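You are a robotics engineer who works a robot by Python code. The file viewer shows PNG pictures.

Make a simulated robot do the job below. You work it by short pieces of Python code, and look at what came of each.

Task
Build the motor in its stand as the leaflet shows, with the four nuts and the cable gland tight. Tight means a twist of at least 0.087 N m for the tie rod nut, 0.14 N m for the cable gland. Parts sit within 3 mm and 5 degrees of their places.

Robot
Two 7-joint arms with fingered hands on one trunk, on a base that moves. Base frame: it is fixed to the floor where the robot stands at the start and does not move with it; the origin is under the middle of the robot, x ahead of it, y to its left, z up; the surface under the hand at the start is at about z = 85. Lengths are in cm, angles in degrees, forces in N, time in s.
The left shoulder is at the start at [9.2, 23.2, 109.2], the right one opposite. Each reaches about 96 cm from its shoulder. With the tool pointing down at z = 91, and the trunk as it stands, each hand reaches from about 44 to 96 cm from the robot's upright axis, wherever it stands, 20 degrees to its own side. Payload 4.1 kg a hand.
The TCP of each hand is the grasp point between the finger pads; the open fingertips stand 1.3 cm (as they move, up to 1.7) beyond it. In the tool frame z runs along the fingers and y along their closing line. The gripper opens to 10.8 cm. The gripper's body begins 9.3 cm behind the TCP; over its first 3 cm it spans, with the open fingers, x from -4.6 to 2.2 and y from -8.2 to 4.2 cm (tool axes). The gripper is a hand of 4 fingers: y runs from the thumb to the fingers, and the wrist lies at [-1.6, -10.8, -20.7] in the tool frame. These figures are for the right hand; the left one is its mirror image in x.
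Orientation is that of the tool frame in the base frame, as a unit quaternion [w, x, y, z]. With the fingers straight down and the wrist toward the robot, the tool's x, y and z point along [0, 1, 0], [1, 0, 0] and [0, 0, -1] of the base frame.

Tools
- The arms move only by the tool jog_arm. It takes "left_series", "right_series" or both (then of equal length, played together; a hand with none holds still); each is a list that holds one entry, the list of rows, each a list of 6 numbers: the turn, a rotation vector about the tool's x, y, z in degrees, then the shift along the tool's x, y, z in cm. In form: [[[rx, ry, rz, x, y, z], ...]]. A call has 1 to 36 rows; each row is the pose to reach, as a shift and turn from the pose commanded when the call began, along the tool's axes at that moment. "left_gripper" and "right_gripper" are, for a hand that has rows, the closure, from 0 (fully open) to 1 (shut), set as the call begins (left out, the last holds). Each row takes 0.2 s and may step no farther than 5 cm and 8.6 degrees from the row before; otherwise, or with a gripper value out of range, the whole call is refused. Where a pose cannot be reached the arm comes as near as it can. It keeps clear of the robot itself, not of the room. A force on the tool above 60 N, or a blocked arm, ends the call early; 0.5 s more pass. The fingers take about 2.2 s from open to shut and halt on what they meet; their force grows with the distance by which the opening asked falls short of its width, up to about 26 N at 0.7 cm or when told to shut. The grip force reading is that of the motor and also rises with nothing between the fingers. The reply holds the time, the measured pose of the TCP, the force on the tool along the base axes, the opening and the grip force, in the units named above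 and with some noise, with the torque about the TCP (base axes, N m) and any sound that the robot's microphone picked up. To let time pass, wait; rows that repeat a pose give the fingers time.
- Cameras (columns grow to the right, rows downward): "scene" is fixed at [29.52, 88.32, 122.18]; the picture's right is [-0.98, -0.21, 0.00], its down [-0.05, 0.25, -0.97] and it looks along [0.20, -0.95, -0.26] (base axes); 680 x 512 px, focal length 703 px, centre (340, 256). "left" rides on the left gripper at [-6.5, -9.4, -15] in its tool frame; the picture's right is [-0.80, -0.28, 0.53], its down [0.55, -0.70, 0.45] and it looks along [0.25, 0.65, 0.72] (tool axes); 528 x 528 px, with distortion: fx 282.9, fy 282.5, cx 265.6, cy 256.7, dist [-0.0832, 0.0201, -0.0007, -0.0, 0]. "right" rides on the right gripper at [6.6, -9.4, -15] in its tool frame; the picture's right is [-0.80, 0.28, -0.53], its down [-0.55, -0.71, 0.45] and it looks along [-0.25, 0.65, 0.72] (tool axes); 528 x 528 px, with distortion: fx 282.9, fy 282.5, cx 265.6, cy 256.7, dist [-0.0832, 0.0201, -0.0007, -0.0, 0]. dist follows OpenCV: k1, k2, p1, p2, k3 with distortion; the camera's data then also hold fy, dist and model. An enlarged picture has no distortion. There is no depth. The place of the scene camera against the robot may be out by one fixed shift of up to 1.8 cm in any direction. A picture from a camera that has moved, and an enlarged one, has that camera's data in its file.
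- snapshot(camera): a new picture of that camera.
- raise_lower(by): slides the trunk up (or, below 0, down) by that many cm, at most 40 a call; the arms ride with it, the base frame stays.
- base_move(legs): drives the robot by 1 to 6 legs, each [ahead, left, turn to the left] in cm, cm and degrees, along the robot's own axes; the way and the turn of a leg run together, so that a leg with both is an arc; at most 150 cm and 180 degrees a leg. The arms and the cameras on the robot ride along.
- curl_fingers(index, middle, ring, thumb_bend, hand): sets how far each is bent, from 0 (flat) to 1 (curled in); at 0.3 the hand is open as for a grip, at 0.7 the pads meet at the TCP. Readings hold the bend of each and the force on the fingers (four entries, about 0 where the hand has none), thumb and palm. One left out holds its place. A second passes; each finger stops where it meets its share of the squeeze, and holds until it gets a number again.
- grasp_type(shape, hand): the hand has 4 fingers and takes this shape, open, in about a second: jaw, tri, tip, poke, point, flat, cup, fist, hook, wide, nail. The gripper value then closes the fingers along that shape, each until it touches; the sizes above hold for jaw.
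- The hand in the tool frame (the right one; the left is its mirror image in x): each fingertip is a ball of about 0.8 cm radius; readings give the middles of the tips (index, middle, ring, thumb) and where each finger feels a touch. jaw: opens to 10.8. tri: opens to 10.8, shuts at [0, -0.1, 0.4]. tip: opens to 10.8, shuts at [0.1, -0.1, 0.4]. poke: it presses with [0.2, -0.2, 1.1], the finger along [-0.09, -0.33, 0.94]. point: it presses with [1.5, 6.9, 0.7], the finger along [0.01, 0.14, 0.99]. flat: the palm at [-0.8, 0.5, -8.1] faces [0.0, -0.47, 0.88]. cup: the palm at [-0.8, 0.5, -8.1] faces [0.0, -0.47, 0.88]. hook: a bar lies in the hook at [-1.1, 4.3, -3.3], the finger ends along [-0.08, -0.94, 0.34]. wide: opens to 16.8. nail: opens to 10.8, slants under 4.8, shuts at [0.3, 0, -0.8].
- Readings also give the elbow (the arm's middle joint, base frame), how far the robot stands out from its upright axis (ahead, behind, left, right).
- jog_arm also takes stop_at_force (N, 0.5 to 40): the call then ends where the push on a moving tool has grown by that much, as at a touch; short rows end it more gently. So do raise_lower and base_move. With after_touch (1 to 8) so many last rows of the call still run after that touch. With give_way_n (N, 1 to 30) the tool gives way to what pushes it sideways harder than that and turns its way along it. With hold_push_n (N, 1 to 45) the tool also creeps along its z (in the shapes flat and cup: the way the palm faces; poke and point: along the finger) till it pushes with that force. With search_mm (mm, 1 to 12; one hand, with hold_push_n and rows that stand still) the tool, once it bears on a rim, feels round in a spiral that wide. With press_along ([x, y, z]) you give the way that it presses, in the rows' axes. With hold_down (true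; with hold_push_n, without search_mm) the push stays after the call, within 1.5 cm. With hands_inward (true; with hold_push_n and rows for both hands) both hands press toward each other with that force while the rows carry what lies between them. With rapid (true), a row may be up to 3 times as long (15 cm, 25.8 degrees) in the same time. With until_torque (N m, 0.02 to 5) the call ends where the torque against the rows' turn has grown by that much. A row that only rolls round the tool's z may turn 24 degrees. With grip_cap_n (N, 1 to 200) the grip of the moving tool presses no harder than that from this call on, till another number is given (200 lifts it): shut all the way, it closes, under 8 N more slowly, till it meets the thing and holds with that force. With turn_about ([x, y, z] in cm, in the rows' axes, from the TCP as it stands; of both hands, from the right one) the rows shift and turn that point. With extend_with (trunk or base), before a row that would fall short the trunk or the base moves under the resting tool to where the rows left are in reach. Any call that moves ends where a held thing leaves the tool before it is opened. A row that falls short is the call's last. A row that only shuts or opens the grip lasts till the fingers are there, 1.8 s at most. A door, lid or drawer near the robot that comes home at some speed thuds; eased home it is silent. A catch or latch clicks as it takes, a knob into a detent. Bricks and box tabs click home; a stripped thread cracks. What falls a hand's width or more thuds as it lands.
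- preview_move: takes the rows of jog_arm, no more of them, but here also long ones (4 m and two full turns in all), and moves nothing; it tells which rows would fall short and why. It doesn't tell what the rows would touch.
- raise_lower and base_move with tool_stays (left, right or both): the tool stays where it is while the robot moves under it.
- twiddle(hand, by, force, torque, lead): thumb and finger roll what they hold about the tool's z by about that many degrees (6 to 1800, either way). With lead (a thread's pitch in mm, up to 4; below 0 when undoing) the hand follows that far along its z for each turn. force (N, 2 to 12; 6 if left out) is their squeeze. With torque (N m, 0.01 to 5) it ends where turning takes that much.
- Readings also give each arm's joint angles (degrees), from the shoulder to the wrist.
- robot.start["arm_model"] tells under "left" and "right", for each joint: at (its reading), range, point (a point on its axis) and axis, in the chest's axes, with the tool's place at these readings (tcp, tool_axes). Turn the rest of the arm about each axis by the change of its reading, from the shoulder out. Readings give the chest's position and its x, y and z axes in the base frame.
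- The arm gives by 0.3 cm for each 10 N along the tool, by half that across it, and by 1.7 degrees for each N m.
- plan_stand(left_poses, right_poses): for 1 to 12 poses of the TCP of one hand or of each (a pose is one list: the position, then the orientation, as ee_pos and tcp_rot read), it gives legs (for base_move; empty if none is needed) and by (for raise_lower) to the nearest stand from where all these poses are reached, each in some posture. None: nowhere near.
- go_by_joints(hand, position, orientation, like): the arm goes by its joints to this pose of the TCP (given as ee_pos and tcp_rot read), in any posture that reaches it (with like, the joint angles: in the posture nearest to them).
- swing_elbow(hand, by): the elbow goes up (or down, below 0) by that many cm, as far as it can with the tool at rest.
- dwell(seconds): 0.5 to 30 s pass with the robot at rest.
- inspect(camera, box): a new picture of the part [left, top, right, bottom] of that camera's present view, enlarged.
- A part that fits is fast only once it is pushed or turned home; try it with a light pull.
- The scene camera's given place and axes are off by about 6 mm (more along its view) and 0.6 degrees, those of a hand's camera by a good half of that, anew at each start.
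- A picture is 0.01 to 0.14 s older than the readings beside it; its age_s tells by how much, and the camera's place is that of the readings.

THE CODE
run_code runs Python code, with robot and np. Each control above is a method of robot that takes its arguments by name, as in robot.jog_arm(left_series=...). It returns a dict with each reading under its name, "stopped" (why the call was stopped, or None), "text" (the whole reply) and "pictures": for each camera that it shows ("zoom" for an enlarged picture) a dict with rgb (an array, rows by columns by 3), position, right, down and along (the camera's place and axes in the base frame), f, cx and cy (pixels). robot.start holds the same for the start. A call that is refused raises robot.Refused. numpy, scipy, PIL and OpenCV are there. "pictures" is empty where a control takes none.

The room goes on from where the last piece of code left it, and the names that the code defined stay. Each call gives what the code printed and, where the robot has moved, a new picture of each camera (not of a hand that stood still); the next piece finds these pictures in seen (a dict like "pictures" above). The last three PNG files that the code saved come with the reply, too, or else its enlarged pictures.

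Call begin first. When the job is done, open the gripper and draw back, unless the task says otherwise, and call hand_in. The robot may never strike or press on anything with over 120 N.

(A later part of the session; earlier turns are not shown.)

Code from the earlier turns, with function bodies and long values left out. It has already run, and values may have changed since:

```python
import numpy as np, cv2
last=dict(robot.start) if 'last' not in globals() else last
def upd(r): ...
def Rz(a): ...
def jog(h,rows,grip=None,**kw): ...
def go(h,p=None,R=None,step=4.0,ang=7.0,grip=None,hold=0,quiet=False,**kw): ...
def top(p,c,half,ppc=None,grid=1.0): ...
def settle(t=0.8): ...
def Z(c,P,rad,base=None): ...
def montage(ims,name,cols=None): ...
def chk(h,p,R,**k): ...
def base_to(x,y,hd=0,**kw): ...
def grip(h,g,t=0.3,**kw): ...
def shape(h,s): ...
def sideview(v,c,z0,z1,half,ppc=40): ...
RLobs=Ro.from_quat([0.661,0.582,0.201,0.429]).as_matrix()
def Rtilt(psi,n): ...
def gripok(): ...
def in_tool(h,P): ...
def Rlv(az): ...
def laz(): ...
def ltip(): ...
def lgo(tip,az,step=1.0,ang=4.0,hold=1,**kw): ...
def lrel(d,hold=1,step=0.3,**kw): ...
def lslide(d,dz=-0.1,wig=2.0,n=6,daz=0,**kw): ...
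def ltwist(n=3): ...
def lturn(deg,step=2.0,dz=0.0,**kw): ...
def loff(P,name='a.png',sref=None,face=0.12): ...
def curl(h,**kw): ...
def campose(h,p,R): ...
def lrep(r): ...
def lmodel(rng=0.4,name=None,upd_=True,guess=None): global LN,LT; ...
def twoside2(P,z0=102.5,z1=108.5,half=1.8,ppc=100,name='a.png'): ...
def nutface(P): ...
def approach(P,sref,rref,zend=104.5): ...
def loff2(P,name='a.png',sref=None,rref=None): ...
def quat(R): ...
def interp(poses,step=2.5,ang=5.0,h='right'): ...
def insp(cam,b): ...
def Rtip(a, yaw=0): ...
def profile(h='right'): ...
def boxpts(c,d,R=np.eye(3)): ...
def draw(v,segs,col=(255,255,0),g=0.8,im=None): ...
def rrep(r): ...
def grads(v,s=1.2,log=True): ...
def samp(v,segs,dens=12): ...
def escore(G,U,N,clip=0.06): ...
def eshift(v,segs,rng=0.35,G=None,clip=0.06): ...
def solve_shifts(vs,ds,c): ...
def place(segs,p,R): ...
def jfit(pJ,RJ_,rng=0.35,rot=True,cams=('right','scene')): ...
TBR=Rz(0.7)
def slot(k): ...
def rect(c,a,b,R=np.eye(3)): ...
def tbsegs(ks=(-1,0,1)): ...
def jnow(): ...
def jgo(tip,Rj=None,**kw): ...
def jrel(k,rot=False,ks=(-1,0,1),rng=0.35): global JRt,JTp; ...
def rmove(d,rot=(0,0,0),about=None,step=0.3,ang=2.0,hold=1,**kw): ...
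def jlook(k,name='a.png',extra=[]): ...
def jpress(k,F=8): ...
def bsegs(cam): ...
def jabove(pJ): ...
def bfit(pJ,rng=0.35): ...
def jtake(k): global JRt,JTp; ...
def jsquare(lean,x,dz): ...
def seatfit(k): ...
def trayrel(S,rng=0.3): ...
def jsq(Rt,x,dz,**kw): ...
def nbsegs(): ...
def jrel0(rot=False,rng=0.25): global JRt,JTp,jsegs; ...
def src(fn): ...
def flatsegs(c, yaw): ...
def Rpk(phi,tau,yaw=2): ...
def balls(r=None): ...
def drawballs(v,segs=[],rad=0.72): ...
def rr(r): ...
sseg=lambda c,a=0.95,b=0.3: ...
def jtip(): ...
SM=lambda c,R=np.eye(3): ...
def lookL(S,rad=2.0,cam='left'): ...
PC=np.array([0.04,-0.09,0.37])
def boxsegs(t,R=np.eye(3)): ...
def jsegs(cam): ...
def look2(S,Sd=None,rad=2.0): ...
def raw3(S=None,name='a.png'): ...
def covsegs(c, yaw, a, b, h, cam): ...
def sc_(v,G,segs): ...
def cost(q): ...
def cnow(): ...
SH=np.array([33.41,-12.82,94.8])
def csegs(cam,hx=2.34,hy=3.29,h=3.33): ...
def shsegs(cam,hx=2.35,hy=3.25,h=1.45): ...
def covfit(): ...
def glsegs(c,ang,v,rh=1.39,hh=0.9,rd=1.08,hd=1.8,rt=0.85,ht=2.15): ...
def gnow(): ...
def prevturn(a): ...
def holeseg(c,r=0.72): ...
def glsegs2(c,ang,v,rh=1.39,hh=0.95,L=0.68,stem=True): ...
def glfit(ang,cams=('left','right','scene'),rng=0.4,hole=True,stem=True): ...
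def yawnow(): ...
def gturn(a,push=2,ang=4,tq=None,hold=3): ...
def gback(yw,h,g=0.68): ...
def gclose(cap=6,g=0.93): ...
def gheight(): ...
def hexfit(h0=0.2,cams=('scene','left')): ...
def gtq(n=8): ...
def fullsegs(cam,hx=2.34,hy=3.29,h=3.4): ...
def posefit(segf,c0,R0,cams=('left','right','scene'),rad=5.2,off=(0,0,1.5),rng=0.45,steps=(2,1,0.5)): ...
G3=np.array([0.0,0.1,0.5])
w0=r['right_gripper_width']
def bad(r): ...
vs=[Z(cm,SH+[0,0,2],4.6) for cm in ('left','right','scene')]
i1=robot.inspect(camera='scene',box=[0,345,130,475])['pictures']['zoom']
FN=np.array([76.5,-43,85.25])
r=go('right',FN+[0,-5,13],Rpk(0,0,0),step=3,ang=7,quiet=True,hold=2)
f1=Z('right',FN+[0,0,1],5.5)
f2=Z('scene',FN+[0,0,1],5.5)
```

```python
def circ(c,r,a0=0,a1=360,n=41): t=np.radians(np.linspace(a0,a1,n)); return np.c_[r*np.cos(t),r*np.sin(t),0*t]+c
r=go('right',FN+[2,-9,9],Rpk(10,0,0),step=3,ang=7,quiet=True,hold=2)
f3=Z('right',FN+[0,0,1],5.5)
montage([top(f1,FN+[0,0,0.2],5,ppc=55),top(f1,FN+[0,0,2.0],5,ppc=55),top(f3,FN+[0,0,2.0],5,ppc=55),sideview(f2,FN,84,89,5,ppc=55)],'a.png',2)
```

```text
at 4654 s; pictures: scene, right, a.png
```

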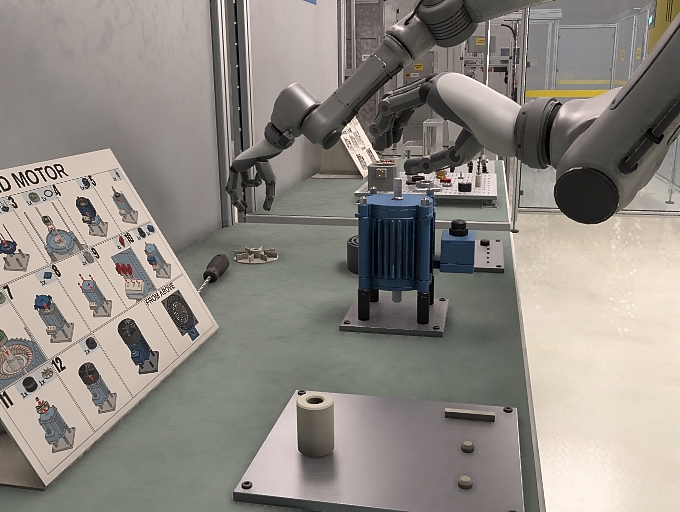

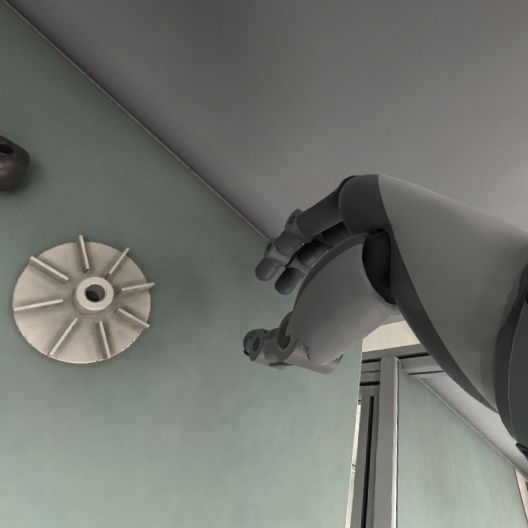

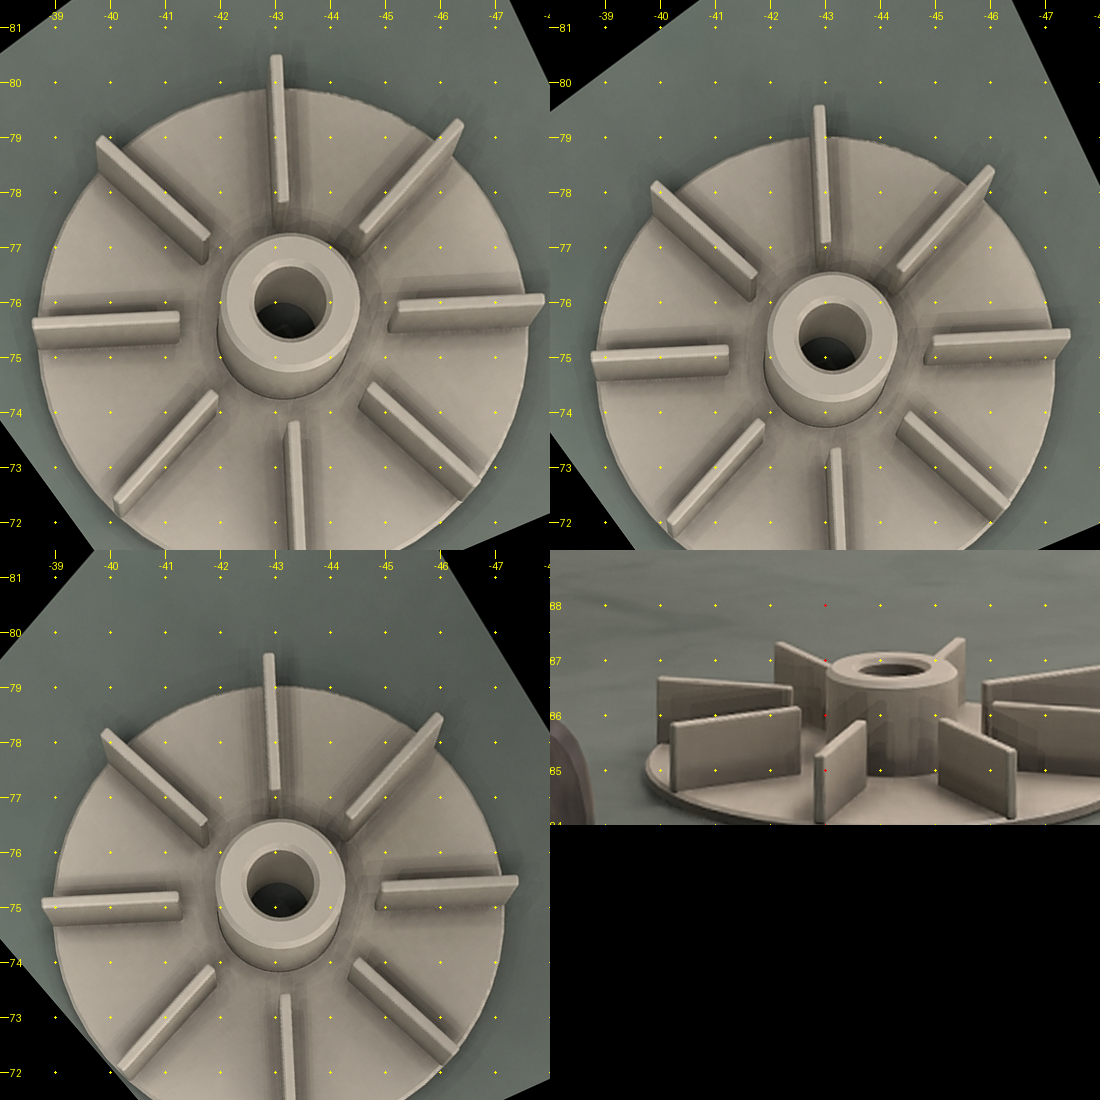

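```python
FN=np.array([75.47,-43.13,85.25])
r=shape('right','tip'); r=grip('right',0.66,grip_cap_n=6)
Rfn=Rpk(0,2,0); Rfn=Rz(24)@Rfn
print(chk('right',FN+[0,0,1.7],Rfn))
r=go('right',FN+[0,0,4.0]-Rfn@PC,Rfn,step=1.5,ang=5,quiet=True,hold=3); print(balls())
def fansegs(c,ang,full=True):
    S=[circ(c+[0,0,1.9],1.15),circ(c+[0,0,1.9],0.7),circ(c+[0,0,0.2],4.45)]
    for k in range(8):
        a=np.radians(ang+45*k); u=np.array([np.cos(a),np.sin(a),0]); S.append(np.array([c+1.85*u+[0,0,1.4],c+4.4*u+[0,0,1.4]]))
    return S
v=Z('right',FN+[0,0,2],5.5); v2=Z('scene',FN+[0,0,2.5],5.5)
montage([drawballs(v,fansegs(FN,2.5)),drawballs(v2,fansegs(FN,2.5))],'a.png')
```

```text
grip 0.66 w 3.79 gf 0.0 ff [0.0, 0.0, 0.1, 0.0, 0.0, 0.0] tips [[0.04, 2.59, 0.38], [-1.01, -0.39, -5.12], [-2.75, -0.81, -5.88], [-0.18, -2.61, 0.29]] F [0.1, 0.3, 0.3]
chk [ 75.47 -43.13  86.95] q [ 56.  28. -73.  45.  71. -25.   6.] e0.00 m43 minz 85.5 elbow [ 35. -54. 122.]
True
(array([ 77.86, -42.2 ,  89.32]), array([ 73.2 , -44.5 ,  89.23]))
at 4660 s; pictures: scene, right, a.png
```

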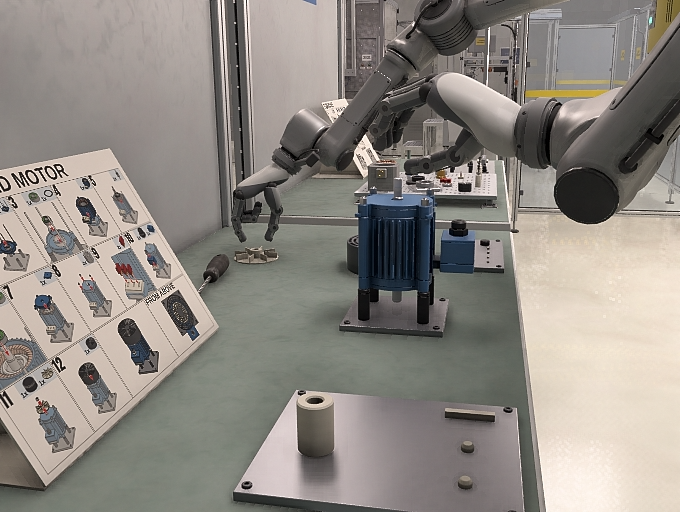

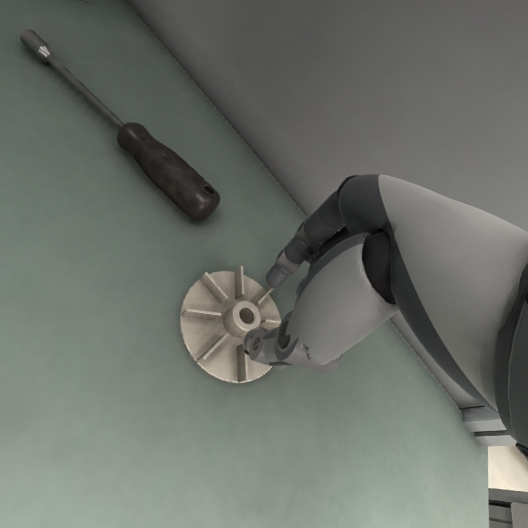

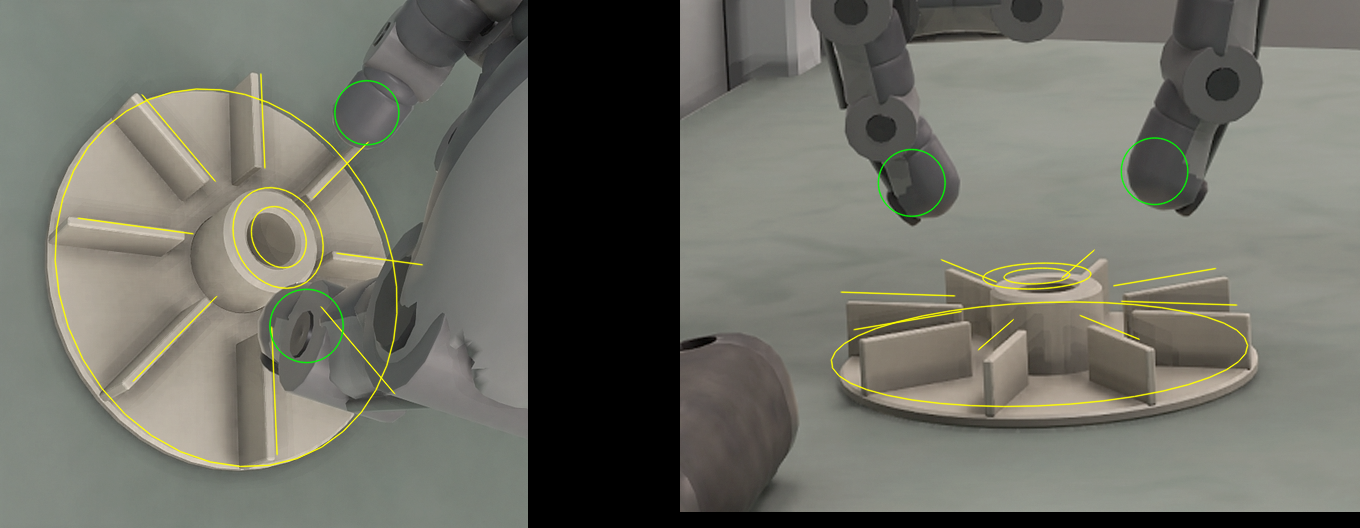

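```python
r=rmove([-0.12,0.22,-1.3],step=0.3,hold=2,stop_at_force=2.5); print(balls())
b=np.mean(balls(),0); d=np.array([75.42,-43.12,86.6])-b
r=rmove(d,step=0.15,hold=4,stop_at_force=2.0); rr(r); print(balls())
v=Z('right',FN+[0,0,1.5],4); v2=Z('scene',FN+[0,0,2],5)
montage([drawballs(v),drawballs(v2)],'a.png')
```

```text
(array([ 77.64, -42.  ,  88.18]), array([ 72.98, -44.31,  88.09]))
p [ 75.57 -43.02  87.07] F [-0.06, 0.15, 0.06] ff [0.0, 0.1, 0.1, 0.0, 0.0, 0.0] w 3.81 touch  None None
(array([ 77.93, -41.93,  86.78]), array([ 73.27, -44.23,  86.69]))
at 4665 s; pictures: scene, right, a.png
```

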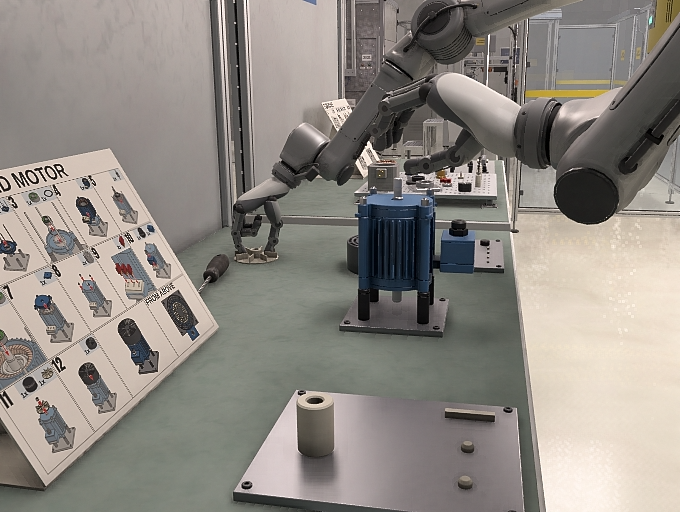

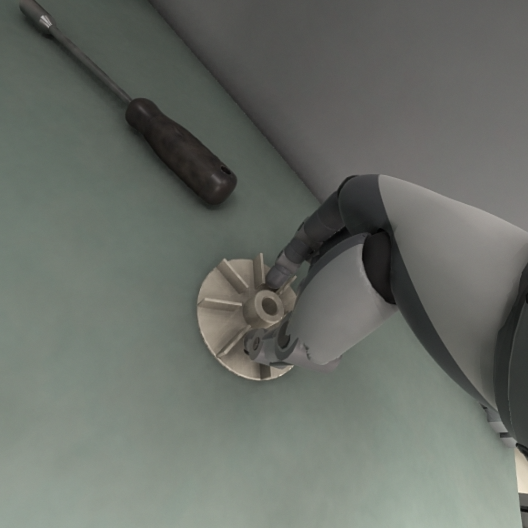

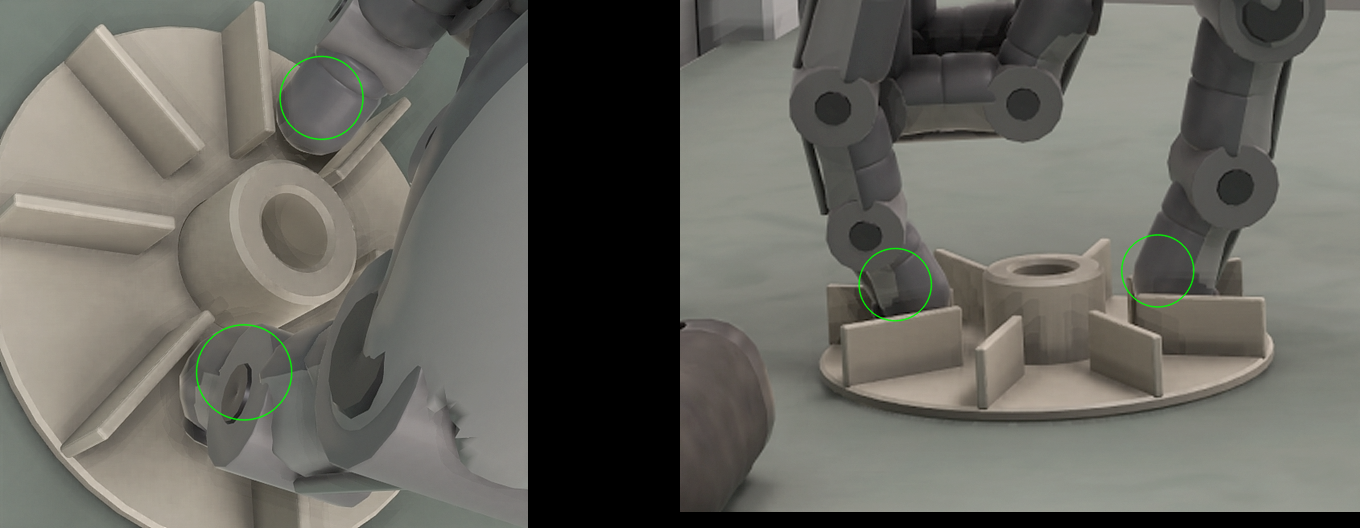

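```python
r=rmove([-0.08,-0.03,-0.25],step=0.08,hold=4,stop_at_force=2.0); rr(r)
r=jog('right',[[0]*6]*8,grip=0.93,grip_cap_n=6); rr(r)
r=settle(0.6); rr(r)
r=rmove([0,0,1.0],step=0.2,hold=3); rr(r)
r=rmove([0,0,2.0],step=0.4,hold=3); rr(r)
v=Z('right',FN+[0,0,4.2],5.5); v2=Z('scene',FN+[0,0,4.2],5.5)
montage([draw(v,[]),draw(v2,[])],'a.png')
```

```text
p [ 75.36 -42.8   86.83] F [0.22, -0.05, 0.08] ff [0.1, 0.1, 0.1, 0.0, 0.1, 0.1] w 3.81 touch  None None
p [ 75.58 -42.92  86.66] F [-0.07, -0.33, 0.32] ff [5.9, 0.0, 0.0, 0.0, 4.4, 0.1] w 2.17 touch right_touch: [[-0.04, 1.71, 0.43], -, -, [-0.14, -1.76, 0.28]] None None
p [ 75.58 -42.92  86.66] F [0.0, -0.11, 0.16] ff [5.9, 0.1, 0.0, 0.1, 4.4, 0.0] w 2.17 touch right_touch: [[-0.02, 1.74, 0.39], -, -, [-0.16, -1.7, 0.29]] None None
p [ 75.5  -42.99  87.62] F [-0.24, -0.14, -0.54] ff [5.8, 0.0, 0.0, 0.0, 4.3, 0.0] w 2.17 touch right_touch: [[-0.03, 1.73, 0.4], -, -, [-0.13, -1.68, 0.25]] None None
p [ 75.37 -42.96  89.61] F [-0.18, -0.18, -0.05] ff [5.7, 0.0, 0.0, 0.0, 4.3, 0.0] w 2.17 touch right_touch: [[0.02, 1.75, 0.34], -, -, [-0.14, -1.69, 0.33]] None None
at 4673 s; pictures: scene, right, a.png
```

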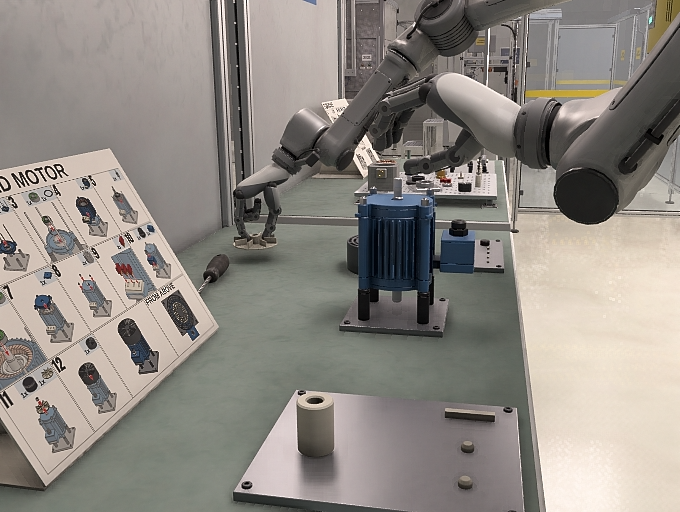

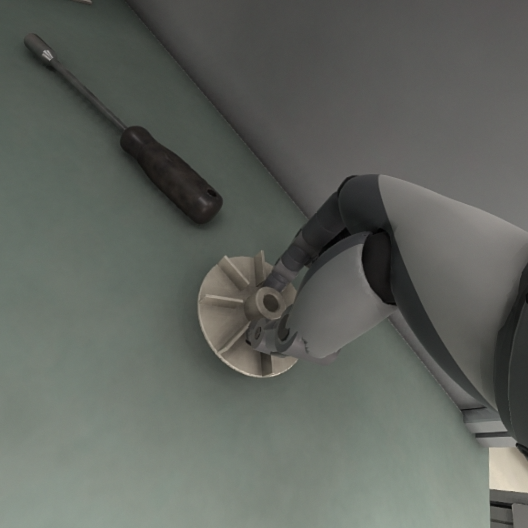

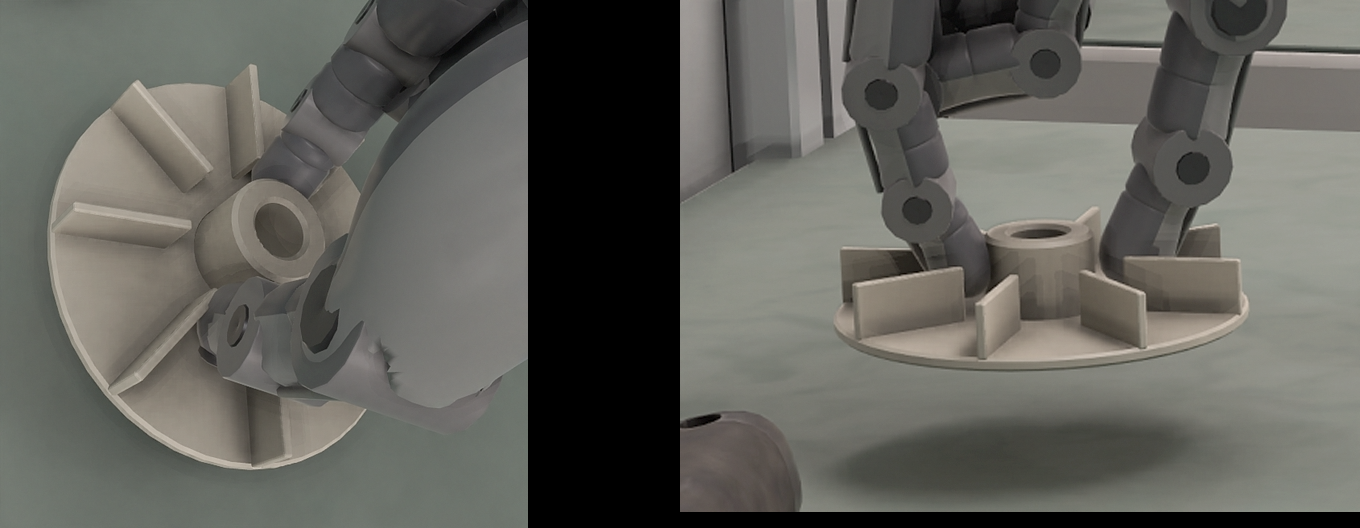

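```python
r=rmove([-3,0,11],step=1.2,hold=1); rr(r)
r=base_to(-25,-20.2,0); r=settle(0.5); rr(r)
SF=np.array([42.46,-12.74,106.5])
r=go('right',np.array([50,-35,111.]),Rfn,step=1.5,quiet=True)
r=go('right',SF+[0,0,2.0+1.5],Rfn,step=1.5,quiet=True,hold=2); rr(r)
r=go('left',np.array([27,-1,106.]),Rz(5)@RLobs,step=2,quiet=True,hold=2,stop_at_force=5)
vs=[Z(cm,SF+[0,0,1],6) for cm in ('left','right','scene')]
montage([draw(v,[]) for v in vs],'a.png',3)
```

```text
p [ 72.48 -42.88 100.72] F None ff [5.7, 0.0, 0.0, 0.0, 4.3, 0.1] w 2.17 touch right_touch: [[-0.01, 1.7, 0.35], -, -, [-0.15, -1.73, 0.27]] None None
base [-25.31, -20.47, -0.1] None
p [ 53.24 -42.72 100.6 ] F [-0.2, -0.62, -0.63] ff [5.8, 0.0, 0.0, 0.0, 4.4, 0.0] w 2.17 touch right_touch: [[0.02, 1.74, 0.41], -, -, [-0.14, -1.7, 0.26]] None None
p [ 42.32 -12.62 110.11] F [-0.34, -0.31, -0.14] ff [5.9, 0.1, 0.0, 0.0, 4.9, 0.0] w 2.16 touch right_touch: [[0.01, 1.54, 0.39], -, -, [-0.12, -1.68, 0.29]] None None
at 4693 s; pictures: scene, right, left, a.png
```

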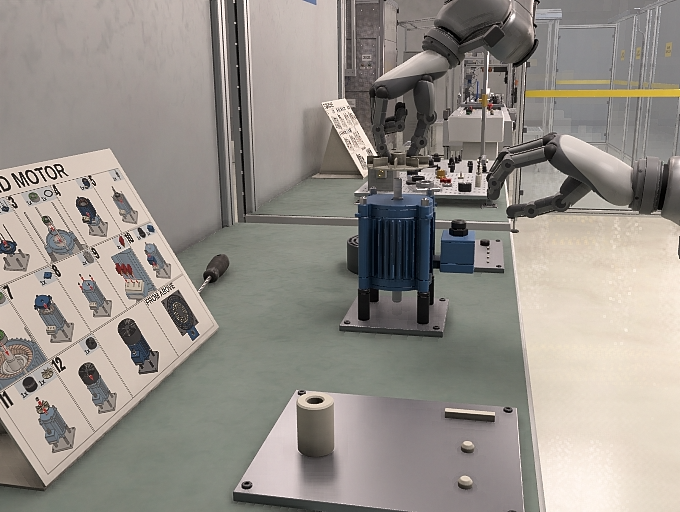

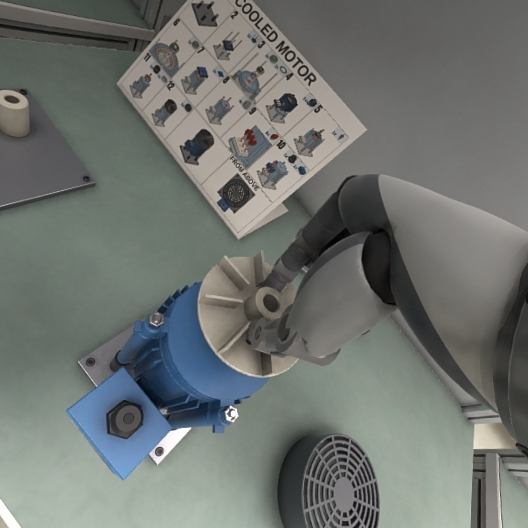

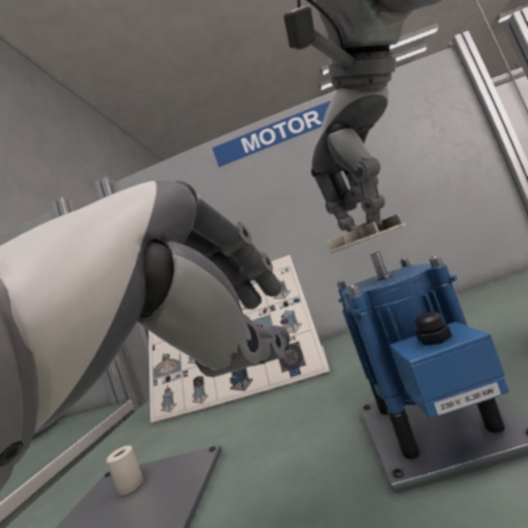

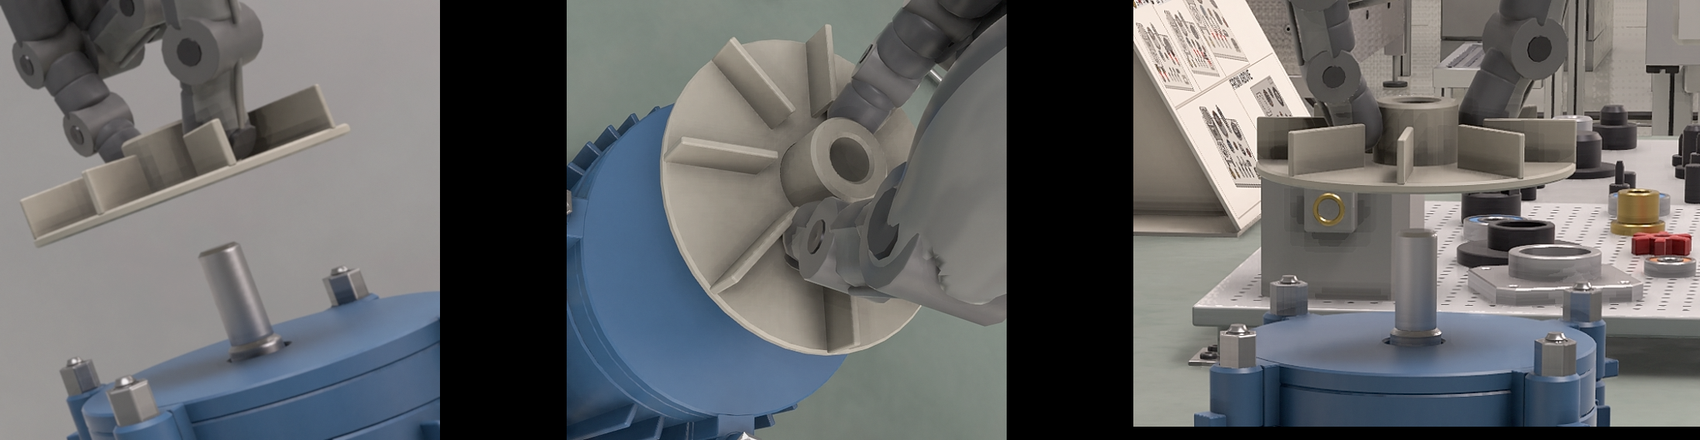

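```python
def sides(c,z0,z1,half=5.5,ppc=70,cams=('left','scene'),name='a.png',g=0.8):
    ims=[]
    for cm in cams:
        v=Z(cm,np.r_[c[:2],(z0+z1)/2],half+0.8); v=dict(v); v['rgb']=draw(v,[],g=g)
        d=np.r_[c[:2],0]-np.r_[v['position'][:2],0]; d/=np.linalg.norm(d); print(cm,'right dir',np.cross(d,[0,0,1]).round(2),'cam z',round(v['position'][2],1),'centre px',half*ppc)
        ims.append(sideview(v,c,z0,z1,half,ppc))
    montage(ims,name,2)
sides(SF,103,111.5)
```

```text
left right dir [-0.24 -0.97  0.  ] cam z 108.4 centre px 385.0
scene right dir [-0.99 -0.13  0.  ] cam z 121.4 centre px 385.0
at 4693 s; pictures: a.png
```

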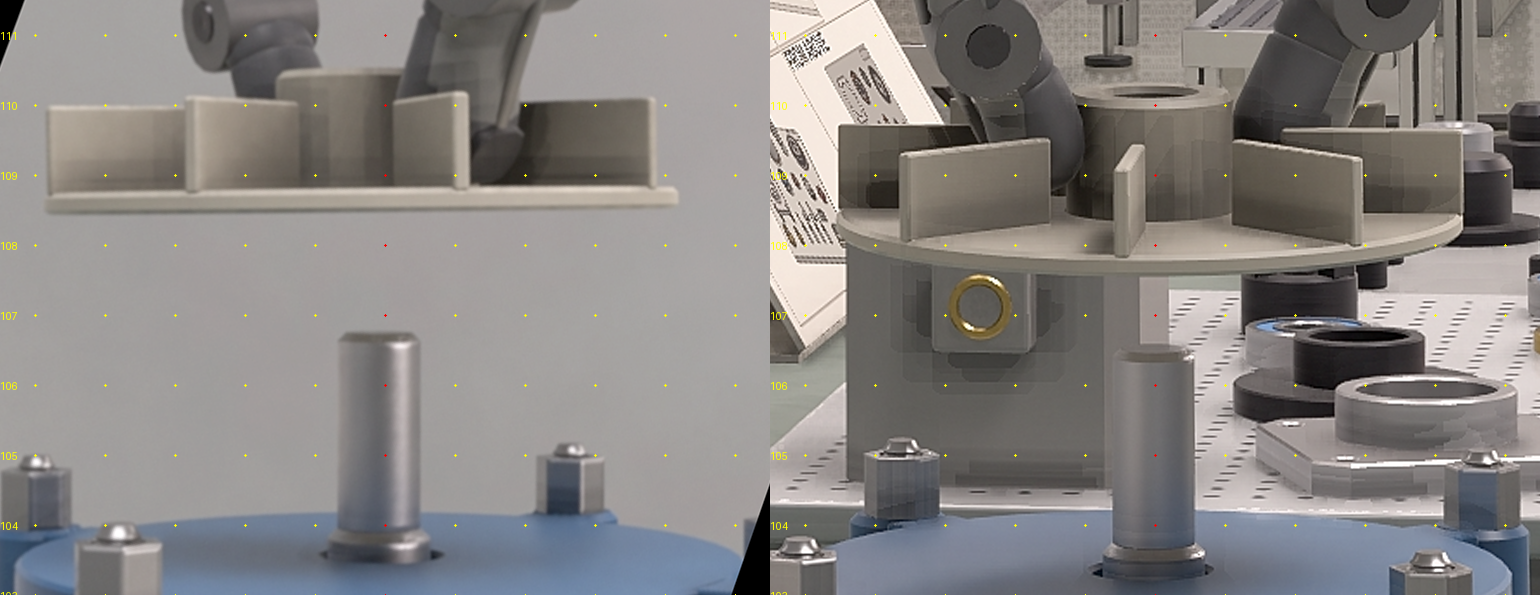

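```python
r=rmove([-0.02,-0.25,-1.2],step=0.2,hold=4,stop_at_force=3); rr(r)
sides(SF,103,111.5)
v=Z('right',SF+[0,0,1.5],5.5)
montage([top(v,np.array([42.46,-12.74,108.6]),5,ppc=70)],'b.png')
```

```text
p [ 42.42 -12.93 108.78] F [-0.02, -0.26, -0.23] ff [5.9, 0.0, 0.0, 0.0, 4.8, 0.1] w 2.16 touch right_touch: [[0.06, 1.61, 0.38], -, -, [-0.03, -1.73, 0.28]] None None
left right dir [-0.24 -0.97  0.  ] cam z 108.4 centre px 385.0
scene right dir [-0.99 -0.13  0.  ] cam z 121.4 centre px 385.0
at 4695 s; pictures: scene, right, a.png, b.png
```

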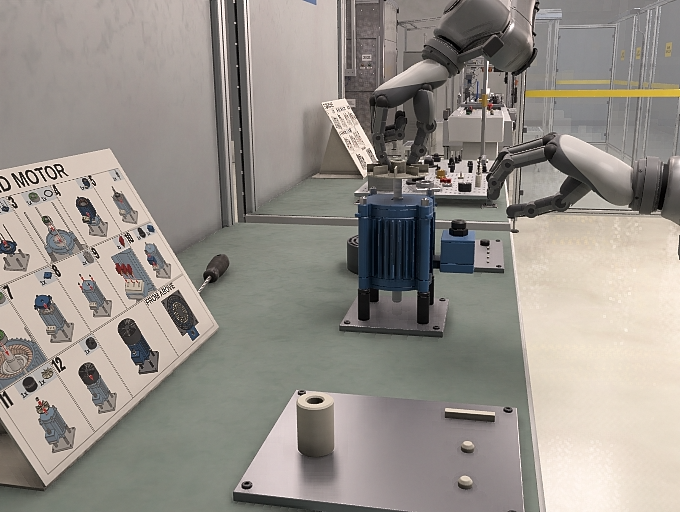

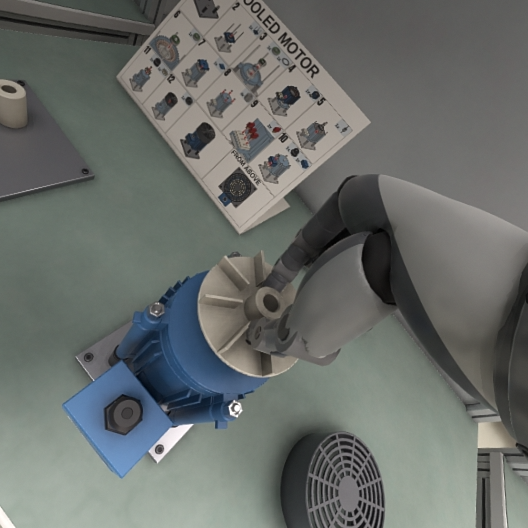

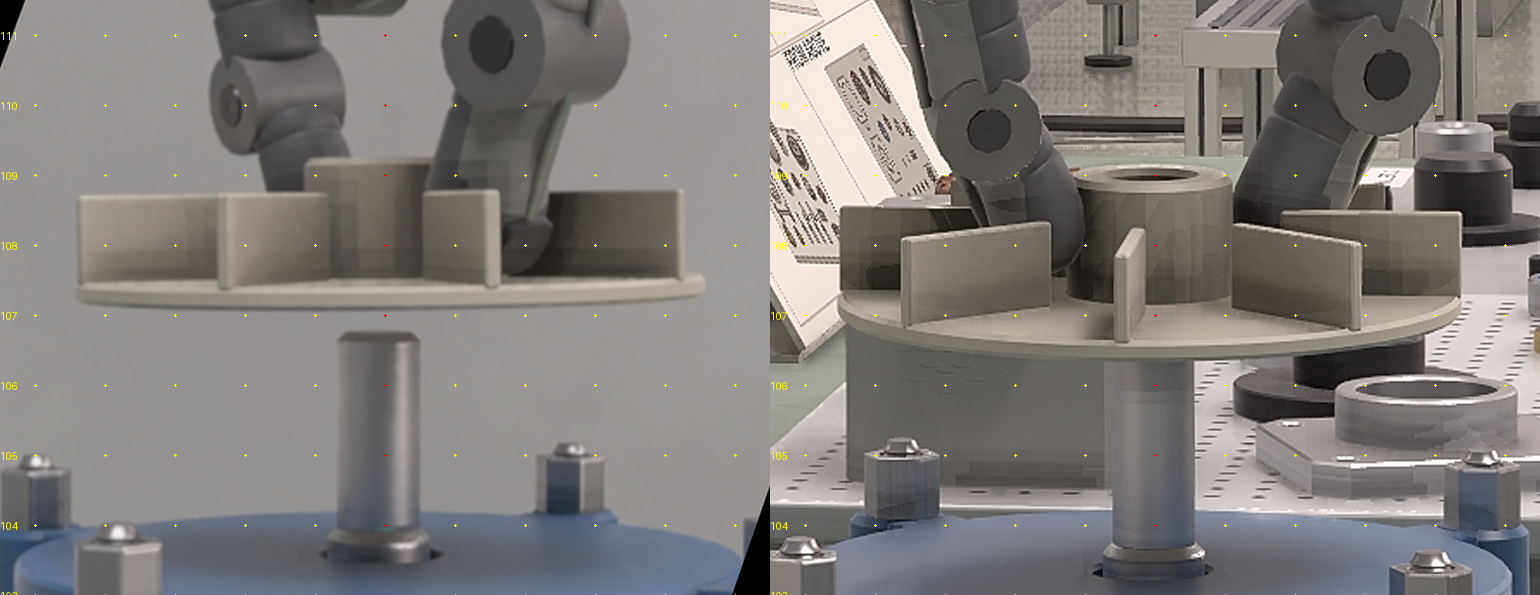

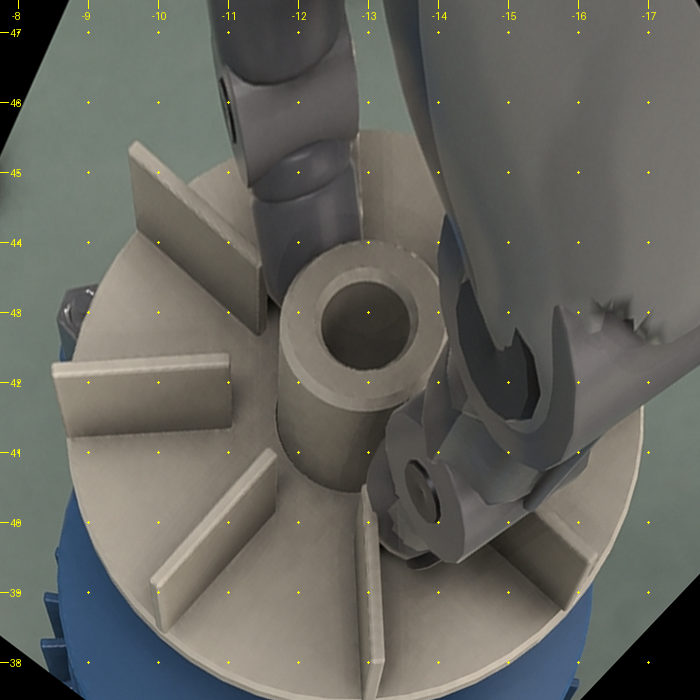

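```python
r=rmove([-0.06,0.13,-0.3],rot=(0,0,-3),about=PC,step=0.1,ang=1,hold=4,stop_at_force=2.5); rr(r)
sides(SF,103,111.5)
```

```text
p [ 42.2  -12.92 108.58] F [0.1, -0.1, -0.53] ff [6.0, 0.0, 0.0, 0.1, 4.7, 0.0] w 2.16 touch right_touch: [[0.04, 1.6, 0.39], -, -, [-0.06, -1.77, 0.29]] None None
left right dir [-0.24 -0.97  0.  ] cam z 108.4 centre px 385.0
scene right dir [-0.99 -0.13  0.  ] cam z 121.4 centre px 385.0
at 4697 s; pictures: scene, right, a.png
```

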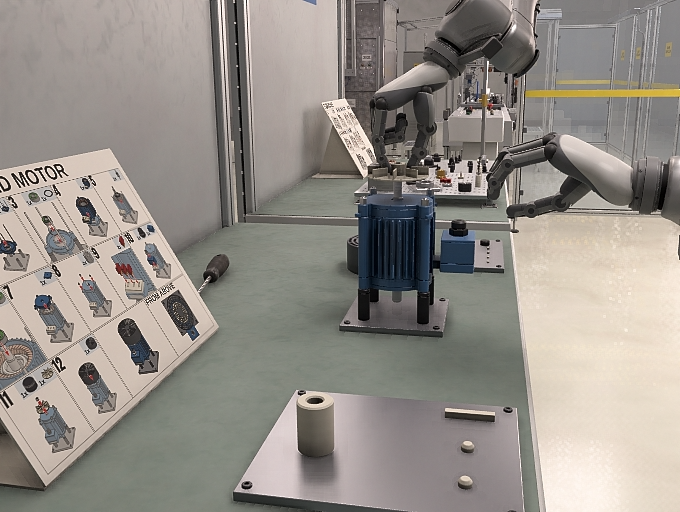

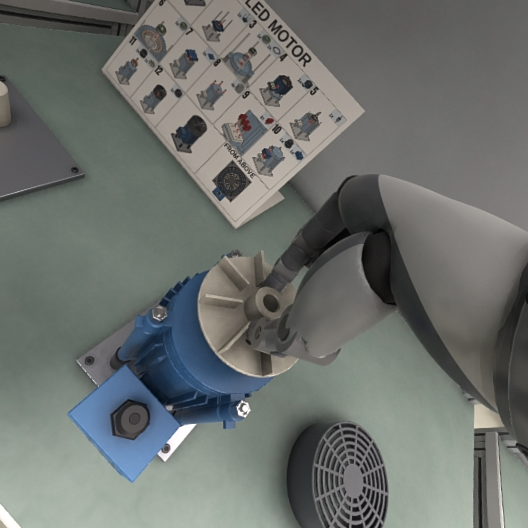

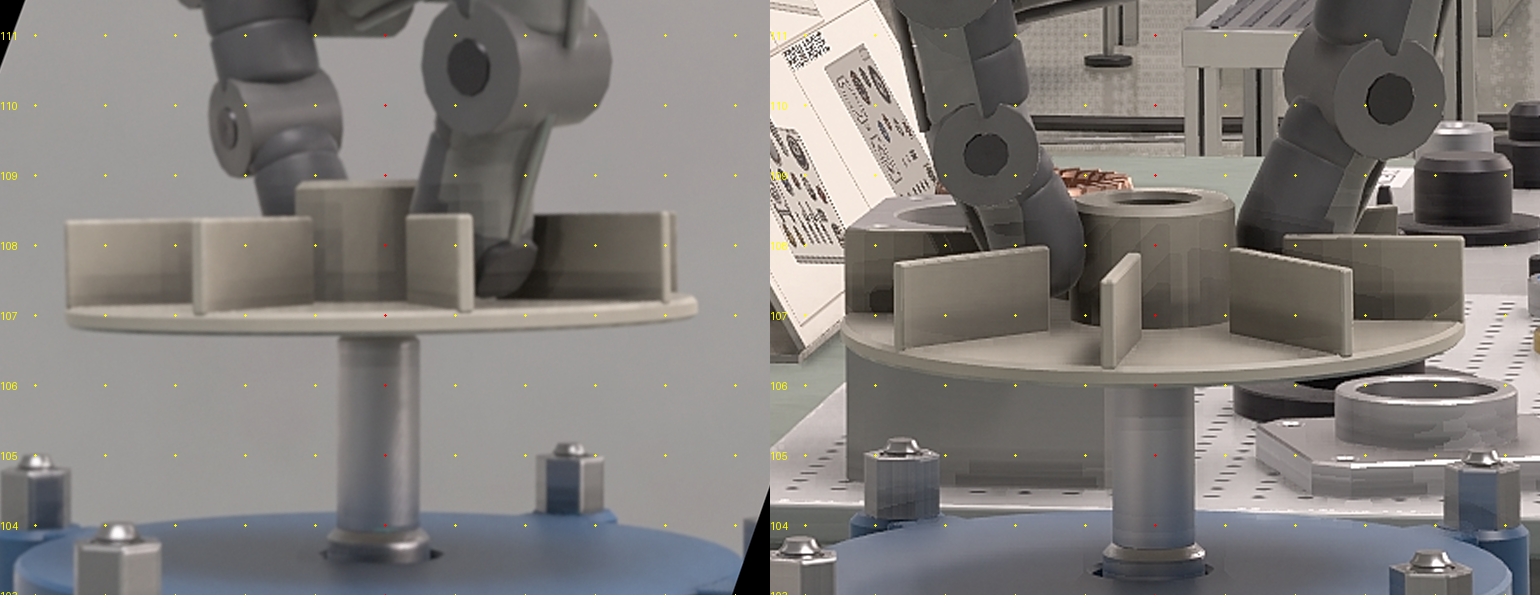

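```python
for i in range(6):
    r=rmove([0,0,-0.15],step=0.075,hold=3); rr(r)
    if np.linalg.norm(np.array(r['right_mean force'])-[0,0,-0.3])>1.5: break
else:
    r=rmove([0,0,-2.6],step=0.1,hold=0,stop_at_force=2.5); rr(r); r=settle(0.5); rr(r)
sides(SF,102,110.5)
```

```text
p [ 42.2  -12.97 108.29] F [-0.04, -0.06, -0.27] ff [6.0, 0.1, 0.1, 0.0, 4.8, 0.0] w 2.16 touch right_touch: [[-0.03, 1.59, 0.36], -, -, [-0.12, -1.68, 0.32]] None None
p [ 42.4  -12.82 108.19] F [-0.59, 0.11, -0.26] ff [5.8, 0.0, 0.1, 0.0, 4.8, 0.0] w 2.16 touch right_touch: [[0.02, 1.54, 0.4], -, -, [-0.1, -1.73, 0.3]] None None
p [ 42.46 -12.75 108.06] F [-0.2, 0.01, 0.19] ff [5.9, 0.0, 0.1, 0.1, 4.9, 0.0] w 2.16 touch right_touch: [[-0.03, 1.59, 0.46], -, -, [-0.13, -1.76, 0.3]] None None
p [ 42.36 -12.82 107.93] F [0.0, 0.17, -0.4] ff [6.0, 0.0, 0.0, 0.0, 5.1, 0.0] w 2.16 touch right_touch: [[-0.03, 1.56, 0.39], -, -, [-0.15, -1.71, 0.3]] None None
p [ 42.33 -12.92 107.76] F [-0.29, -0.37, -0.15] ff [6.0, 0.0, 0.0, 0.0, 5.1, 0.0] w 2.16 touch right_touch: [[0.03, 1.57, 0.38], -, -, [-0.06, -1.66, 0.28]] None None
p [ 42.39 -12.92 107.59] F [-0.24, 0.05, -0.13] ff [6.0, 0.1, 0.0, 0.1, 5.1, 0.0] w 2.16 touch right_touch: [[0.02, 1.66, 0.46], -, -, [-0.06, -1.71, 0.32]] None None
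p [ 42.47 -12.79 105.51] F None ff [6.9, 0.1, 0.0, 0.1, 6.0, 0.0] w 2.17 touch right_touch: [[0.11, 1.66, 0.33], -, -, [-0.03, -1.82, 0.39]] stopped in row 25 (right hand): the force on the tool changed by as much as was asked; the commanded pose now lies on the row's line, as far along as the tool got snap
p [ 42.45 -12.79 105.48] F [0.3, -1.67, 2.74] ff [7.9, 0.0, 0.0, 0.0, 7.2, 0.0] w 2.27 touch right_touch: [[0.08, 1.57, 0.37], -, -, [-0.03, -1.72, 0.31]] None None
left right dir [-0.24 -0.97  0.  ] cam z 108.4 centre px 385.0
scene right dir [-0.99 -0.13  0.  ] cam z 121.4 centre px 385.0
at 4710 s; pictures: scene, right, a.png
```

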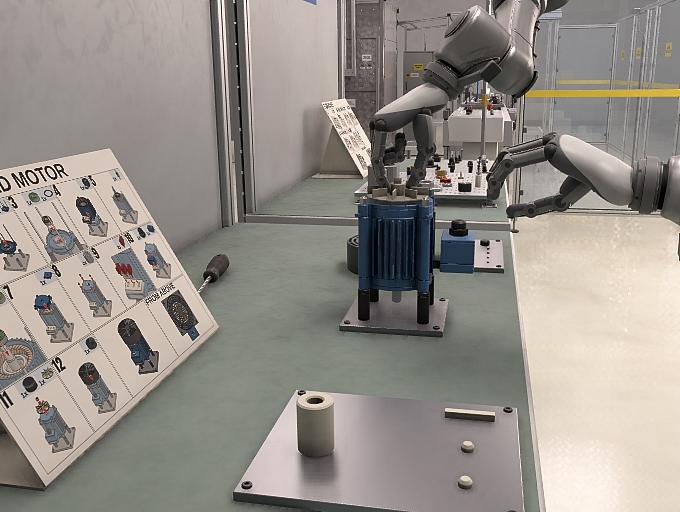

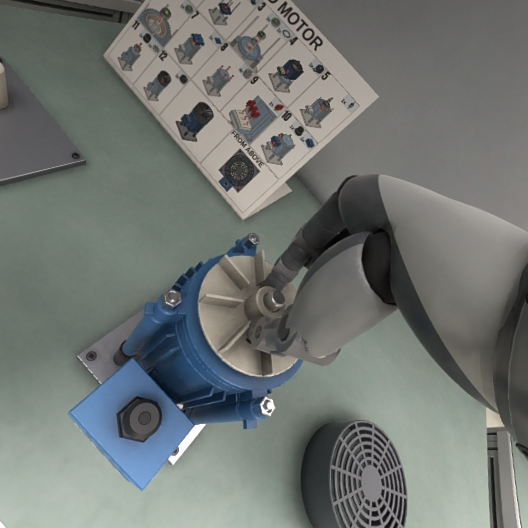

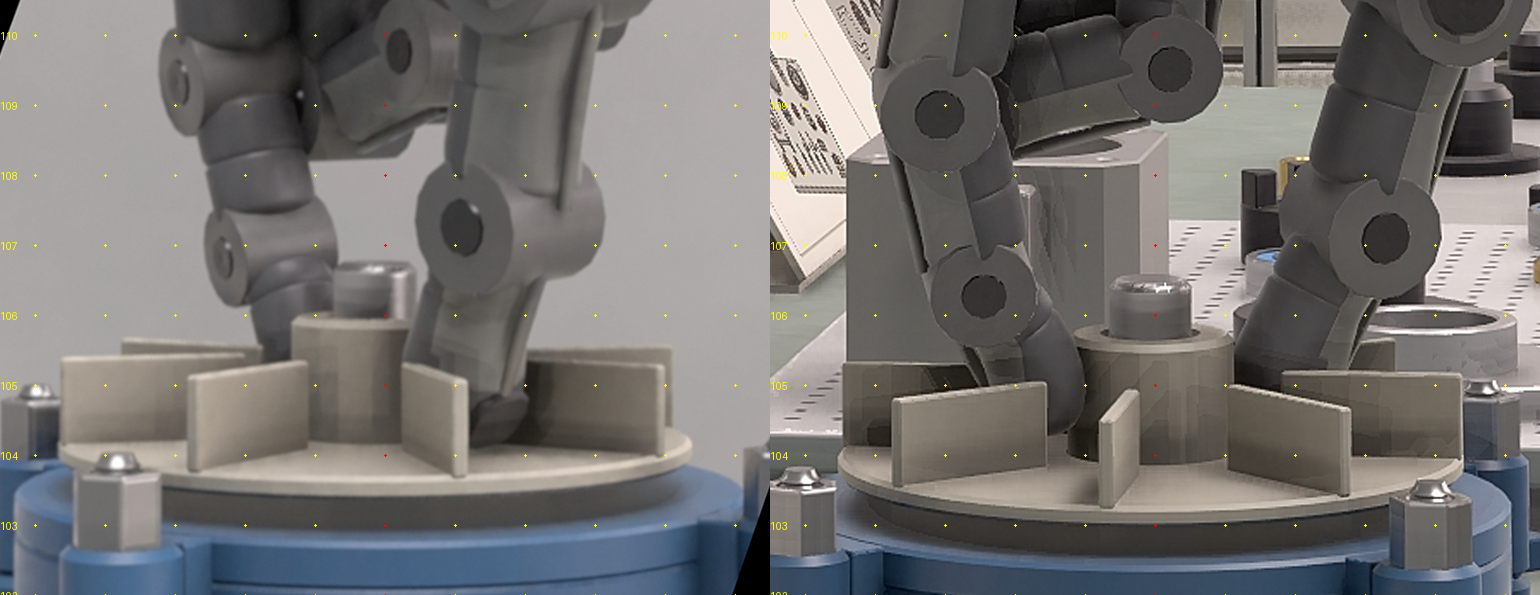

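```python
r=rmove([0,-0.03,0.06],step=0.05,hold=1)
r=jog('right',[[0]*6]*4,grip=0.66); rr(r)
r=rmove([0,0,1.5],step=0.3,hold=0); r=rmove([0,0,4],step=1,hold=2)
sides(SF,102,108,name='b.png')
CP=np.array([29.9,-58.25,86.07])
r=go('right',np.array([34,-40,108.]),Rtip(10,-30),step=3,ang=7,quiet=True)
Rc0=Rtip(30,-30)
print(chk('right',CP+[0,0,1],Rc0),chk('right',SF+[0,0,0.5],Rc0))
r=go('right',CP+[1,0,6],Rpk(0,0,0),step=3,ang=7,quiet=True,hold=2); c1=Z('right',CP+[0,0,0.5],2.5)
r=go('right',CP+[0,0,4.5],Rc0,step=2,ang=7,quiet=True,hold=2); c2=Z('right',CP+[0,0,0.5],2.5); c3=Z('scene',CP+[0,0,0.5],2.5)
def capsegs(c,v,r_=1.03,h=0.98):
    d=np.array(v['position'])-c; az=np.degrees(np.arctan2(d[1],d[0]))
    return [circ(c+[0,0,h],r_-0.04),circ(c,r_,az-90,az+90)]
vs=[c1,c2,c3]; ds=[eshift(v,capsegs(CP,v),0.5,grads(v)) for v in vs]; x,res=solve_shifts(vs,[d[0] for d in ds],CP); print(CP+x,res,ds)
montage([draw(v,capsegs(CP+d[0],v),g=0.6) for v,d in zip(vs,ds)],'a.png',3)
```

```text
p [ 42.37 -12.88 105.44] F [0.31, -0.16, 0.39] ff [1.1, 0.1, 0.0, 0.0, 0.3, 0.0] w 3.46 touch right_touch: [[0.35, 1.95, 0.41], -, -, -] None None
left right dir [-0.24 -0.97  0.  ] cam z 108.4 centre px 385.0
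scene right dir [-0.99 -0.13  0.  ] cam z 121.4 centre px 385.0
chk [ 29.9  -58.25  87.07] q [ 23.  67. -72.  88. -46.  -5.  72.] e0.00 m56 minz 84.8 elbow [ -6. -77. 126.]
chk [ 42.46 -12.74 107.  ] q [ 64.  24. -80.  96.  22. -61.  29.] e0.00 m47 minz 104.7 elbow [ 19. -50. 127.]
True True
[ 29.93 -58.12  86.09] 0.053538422331468966 [(array([ 0.02,  0.09, -0.01]), 0.21262373251141523), (array([-0.01,  0.15,  0.07]), 0.22576000022852005), (array([ 0.04,  0.01, -0.02]), 0.24366730111197565)]
at 4723 s; pictures: scene, right, b.png, a.png
```

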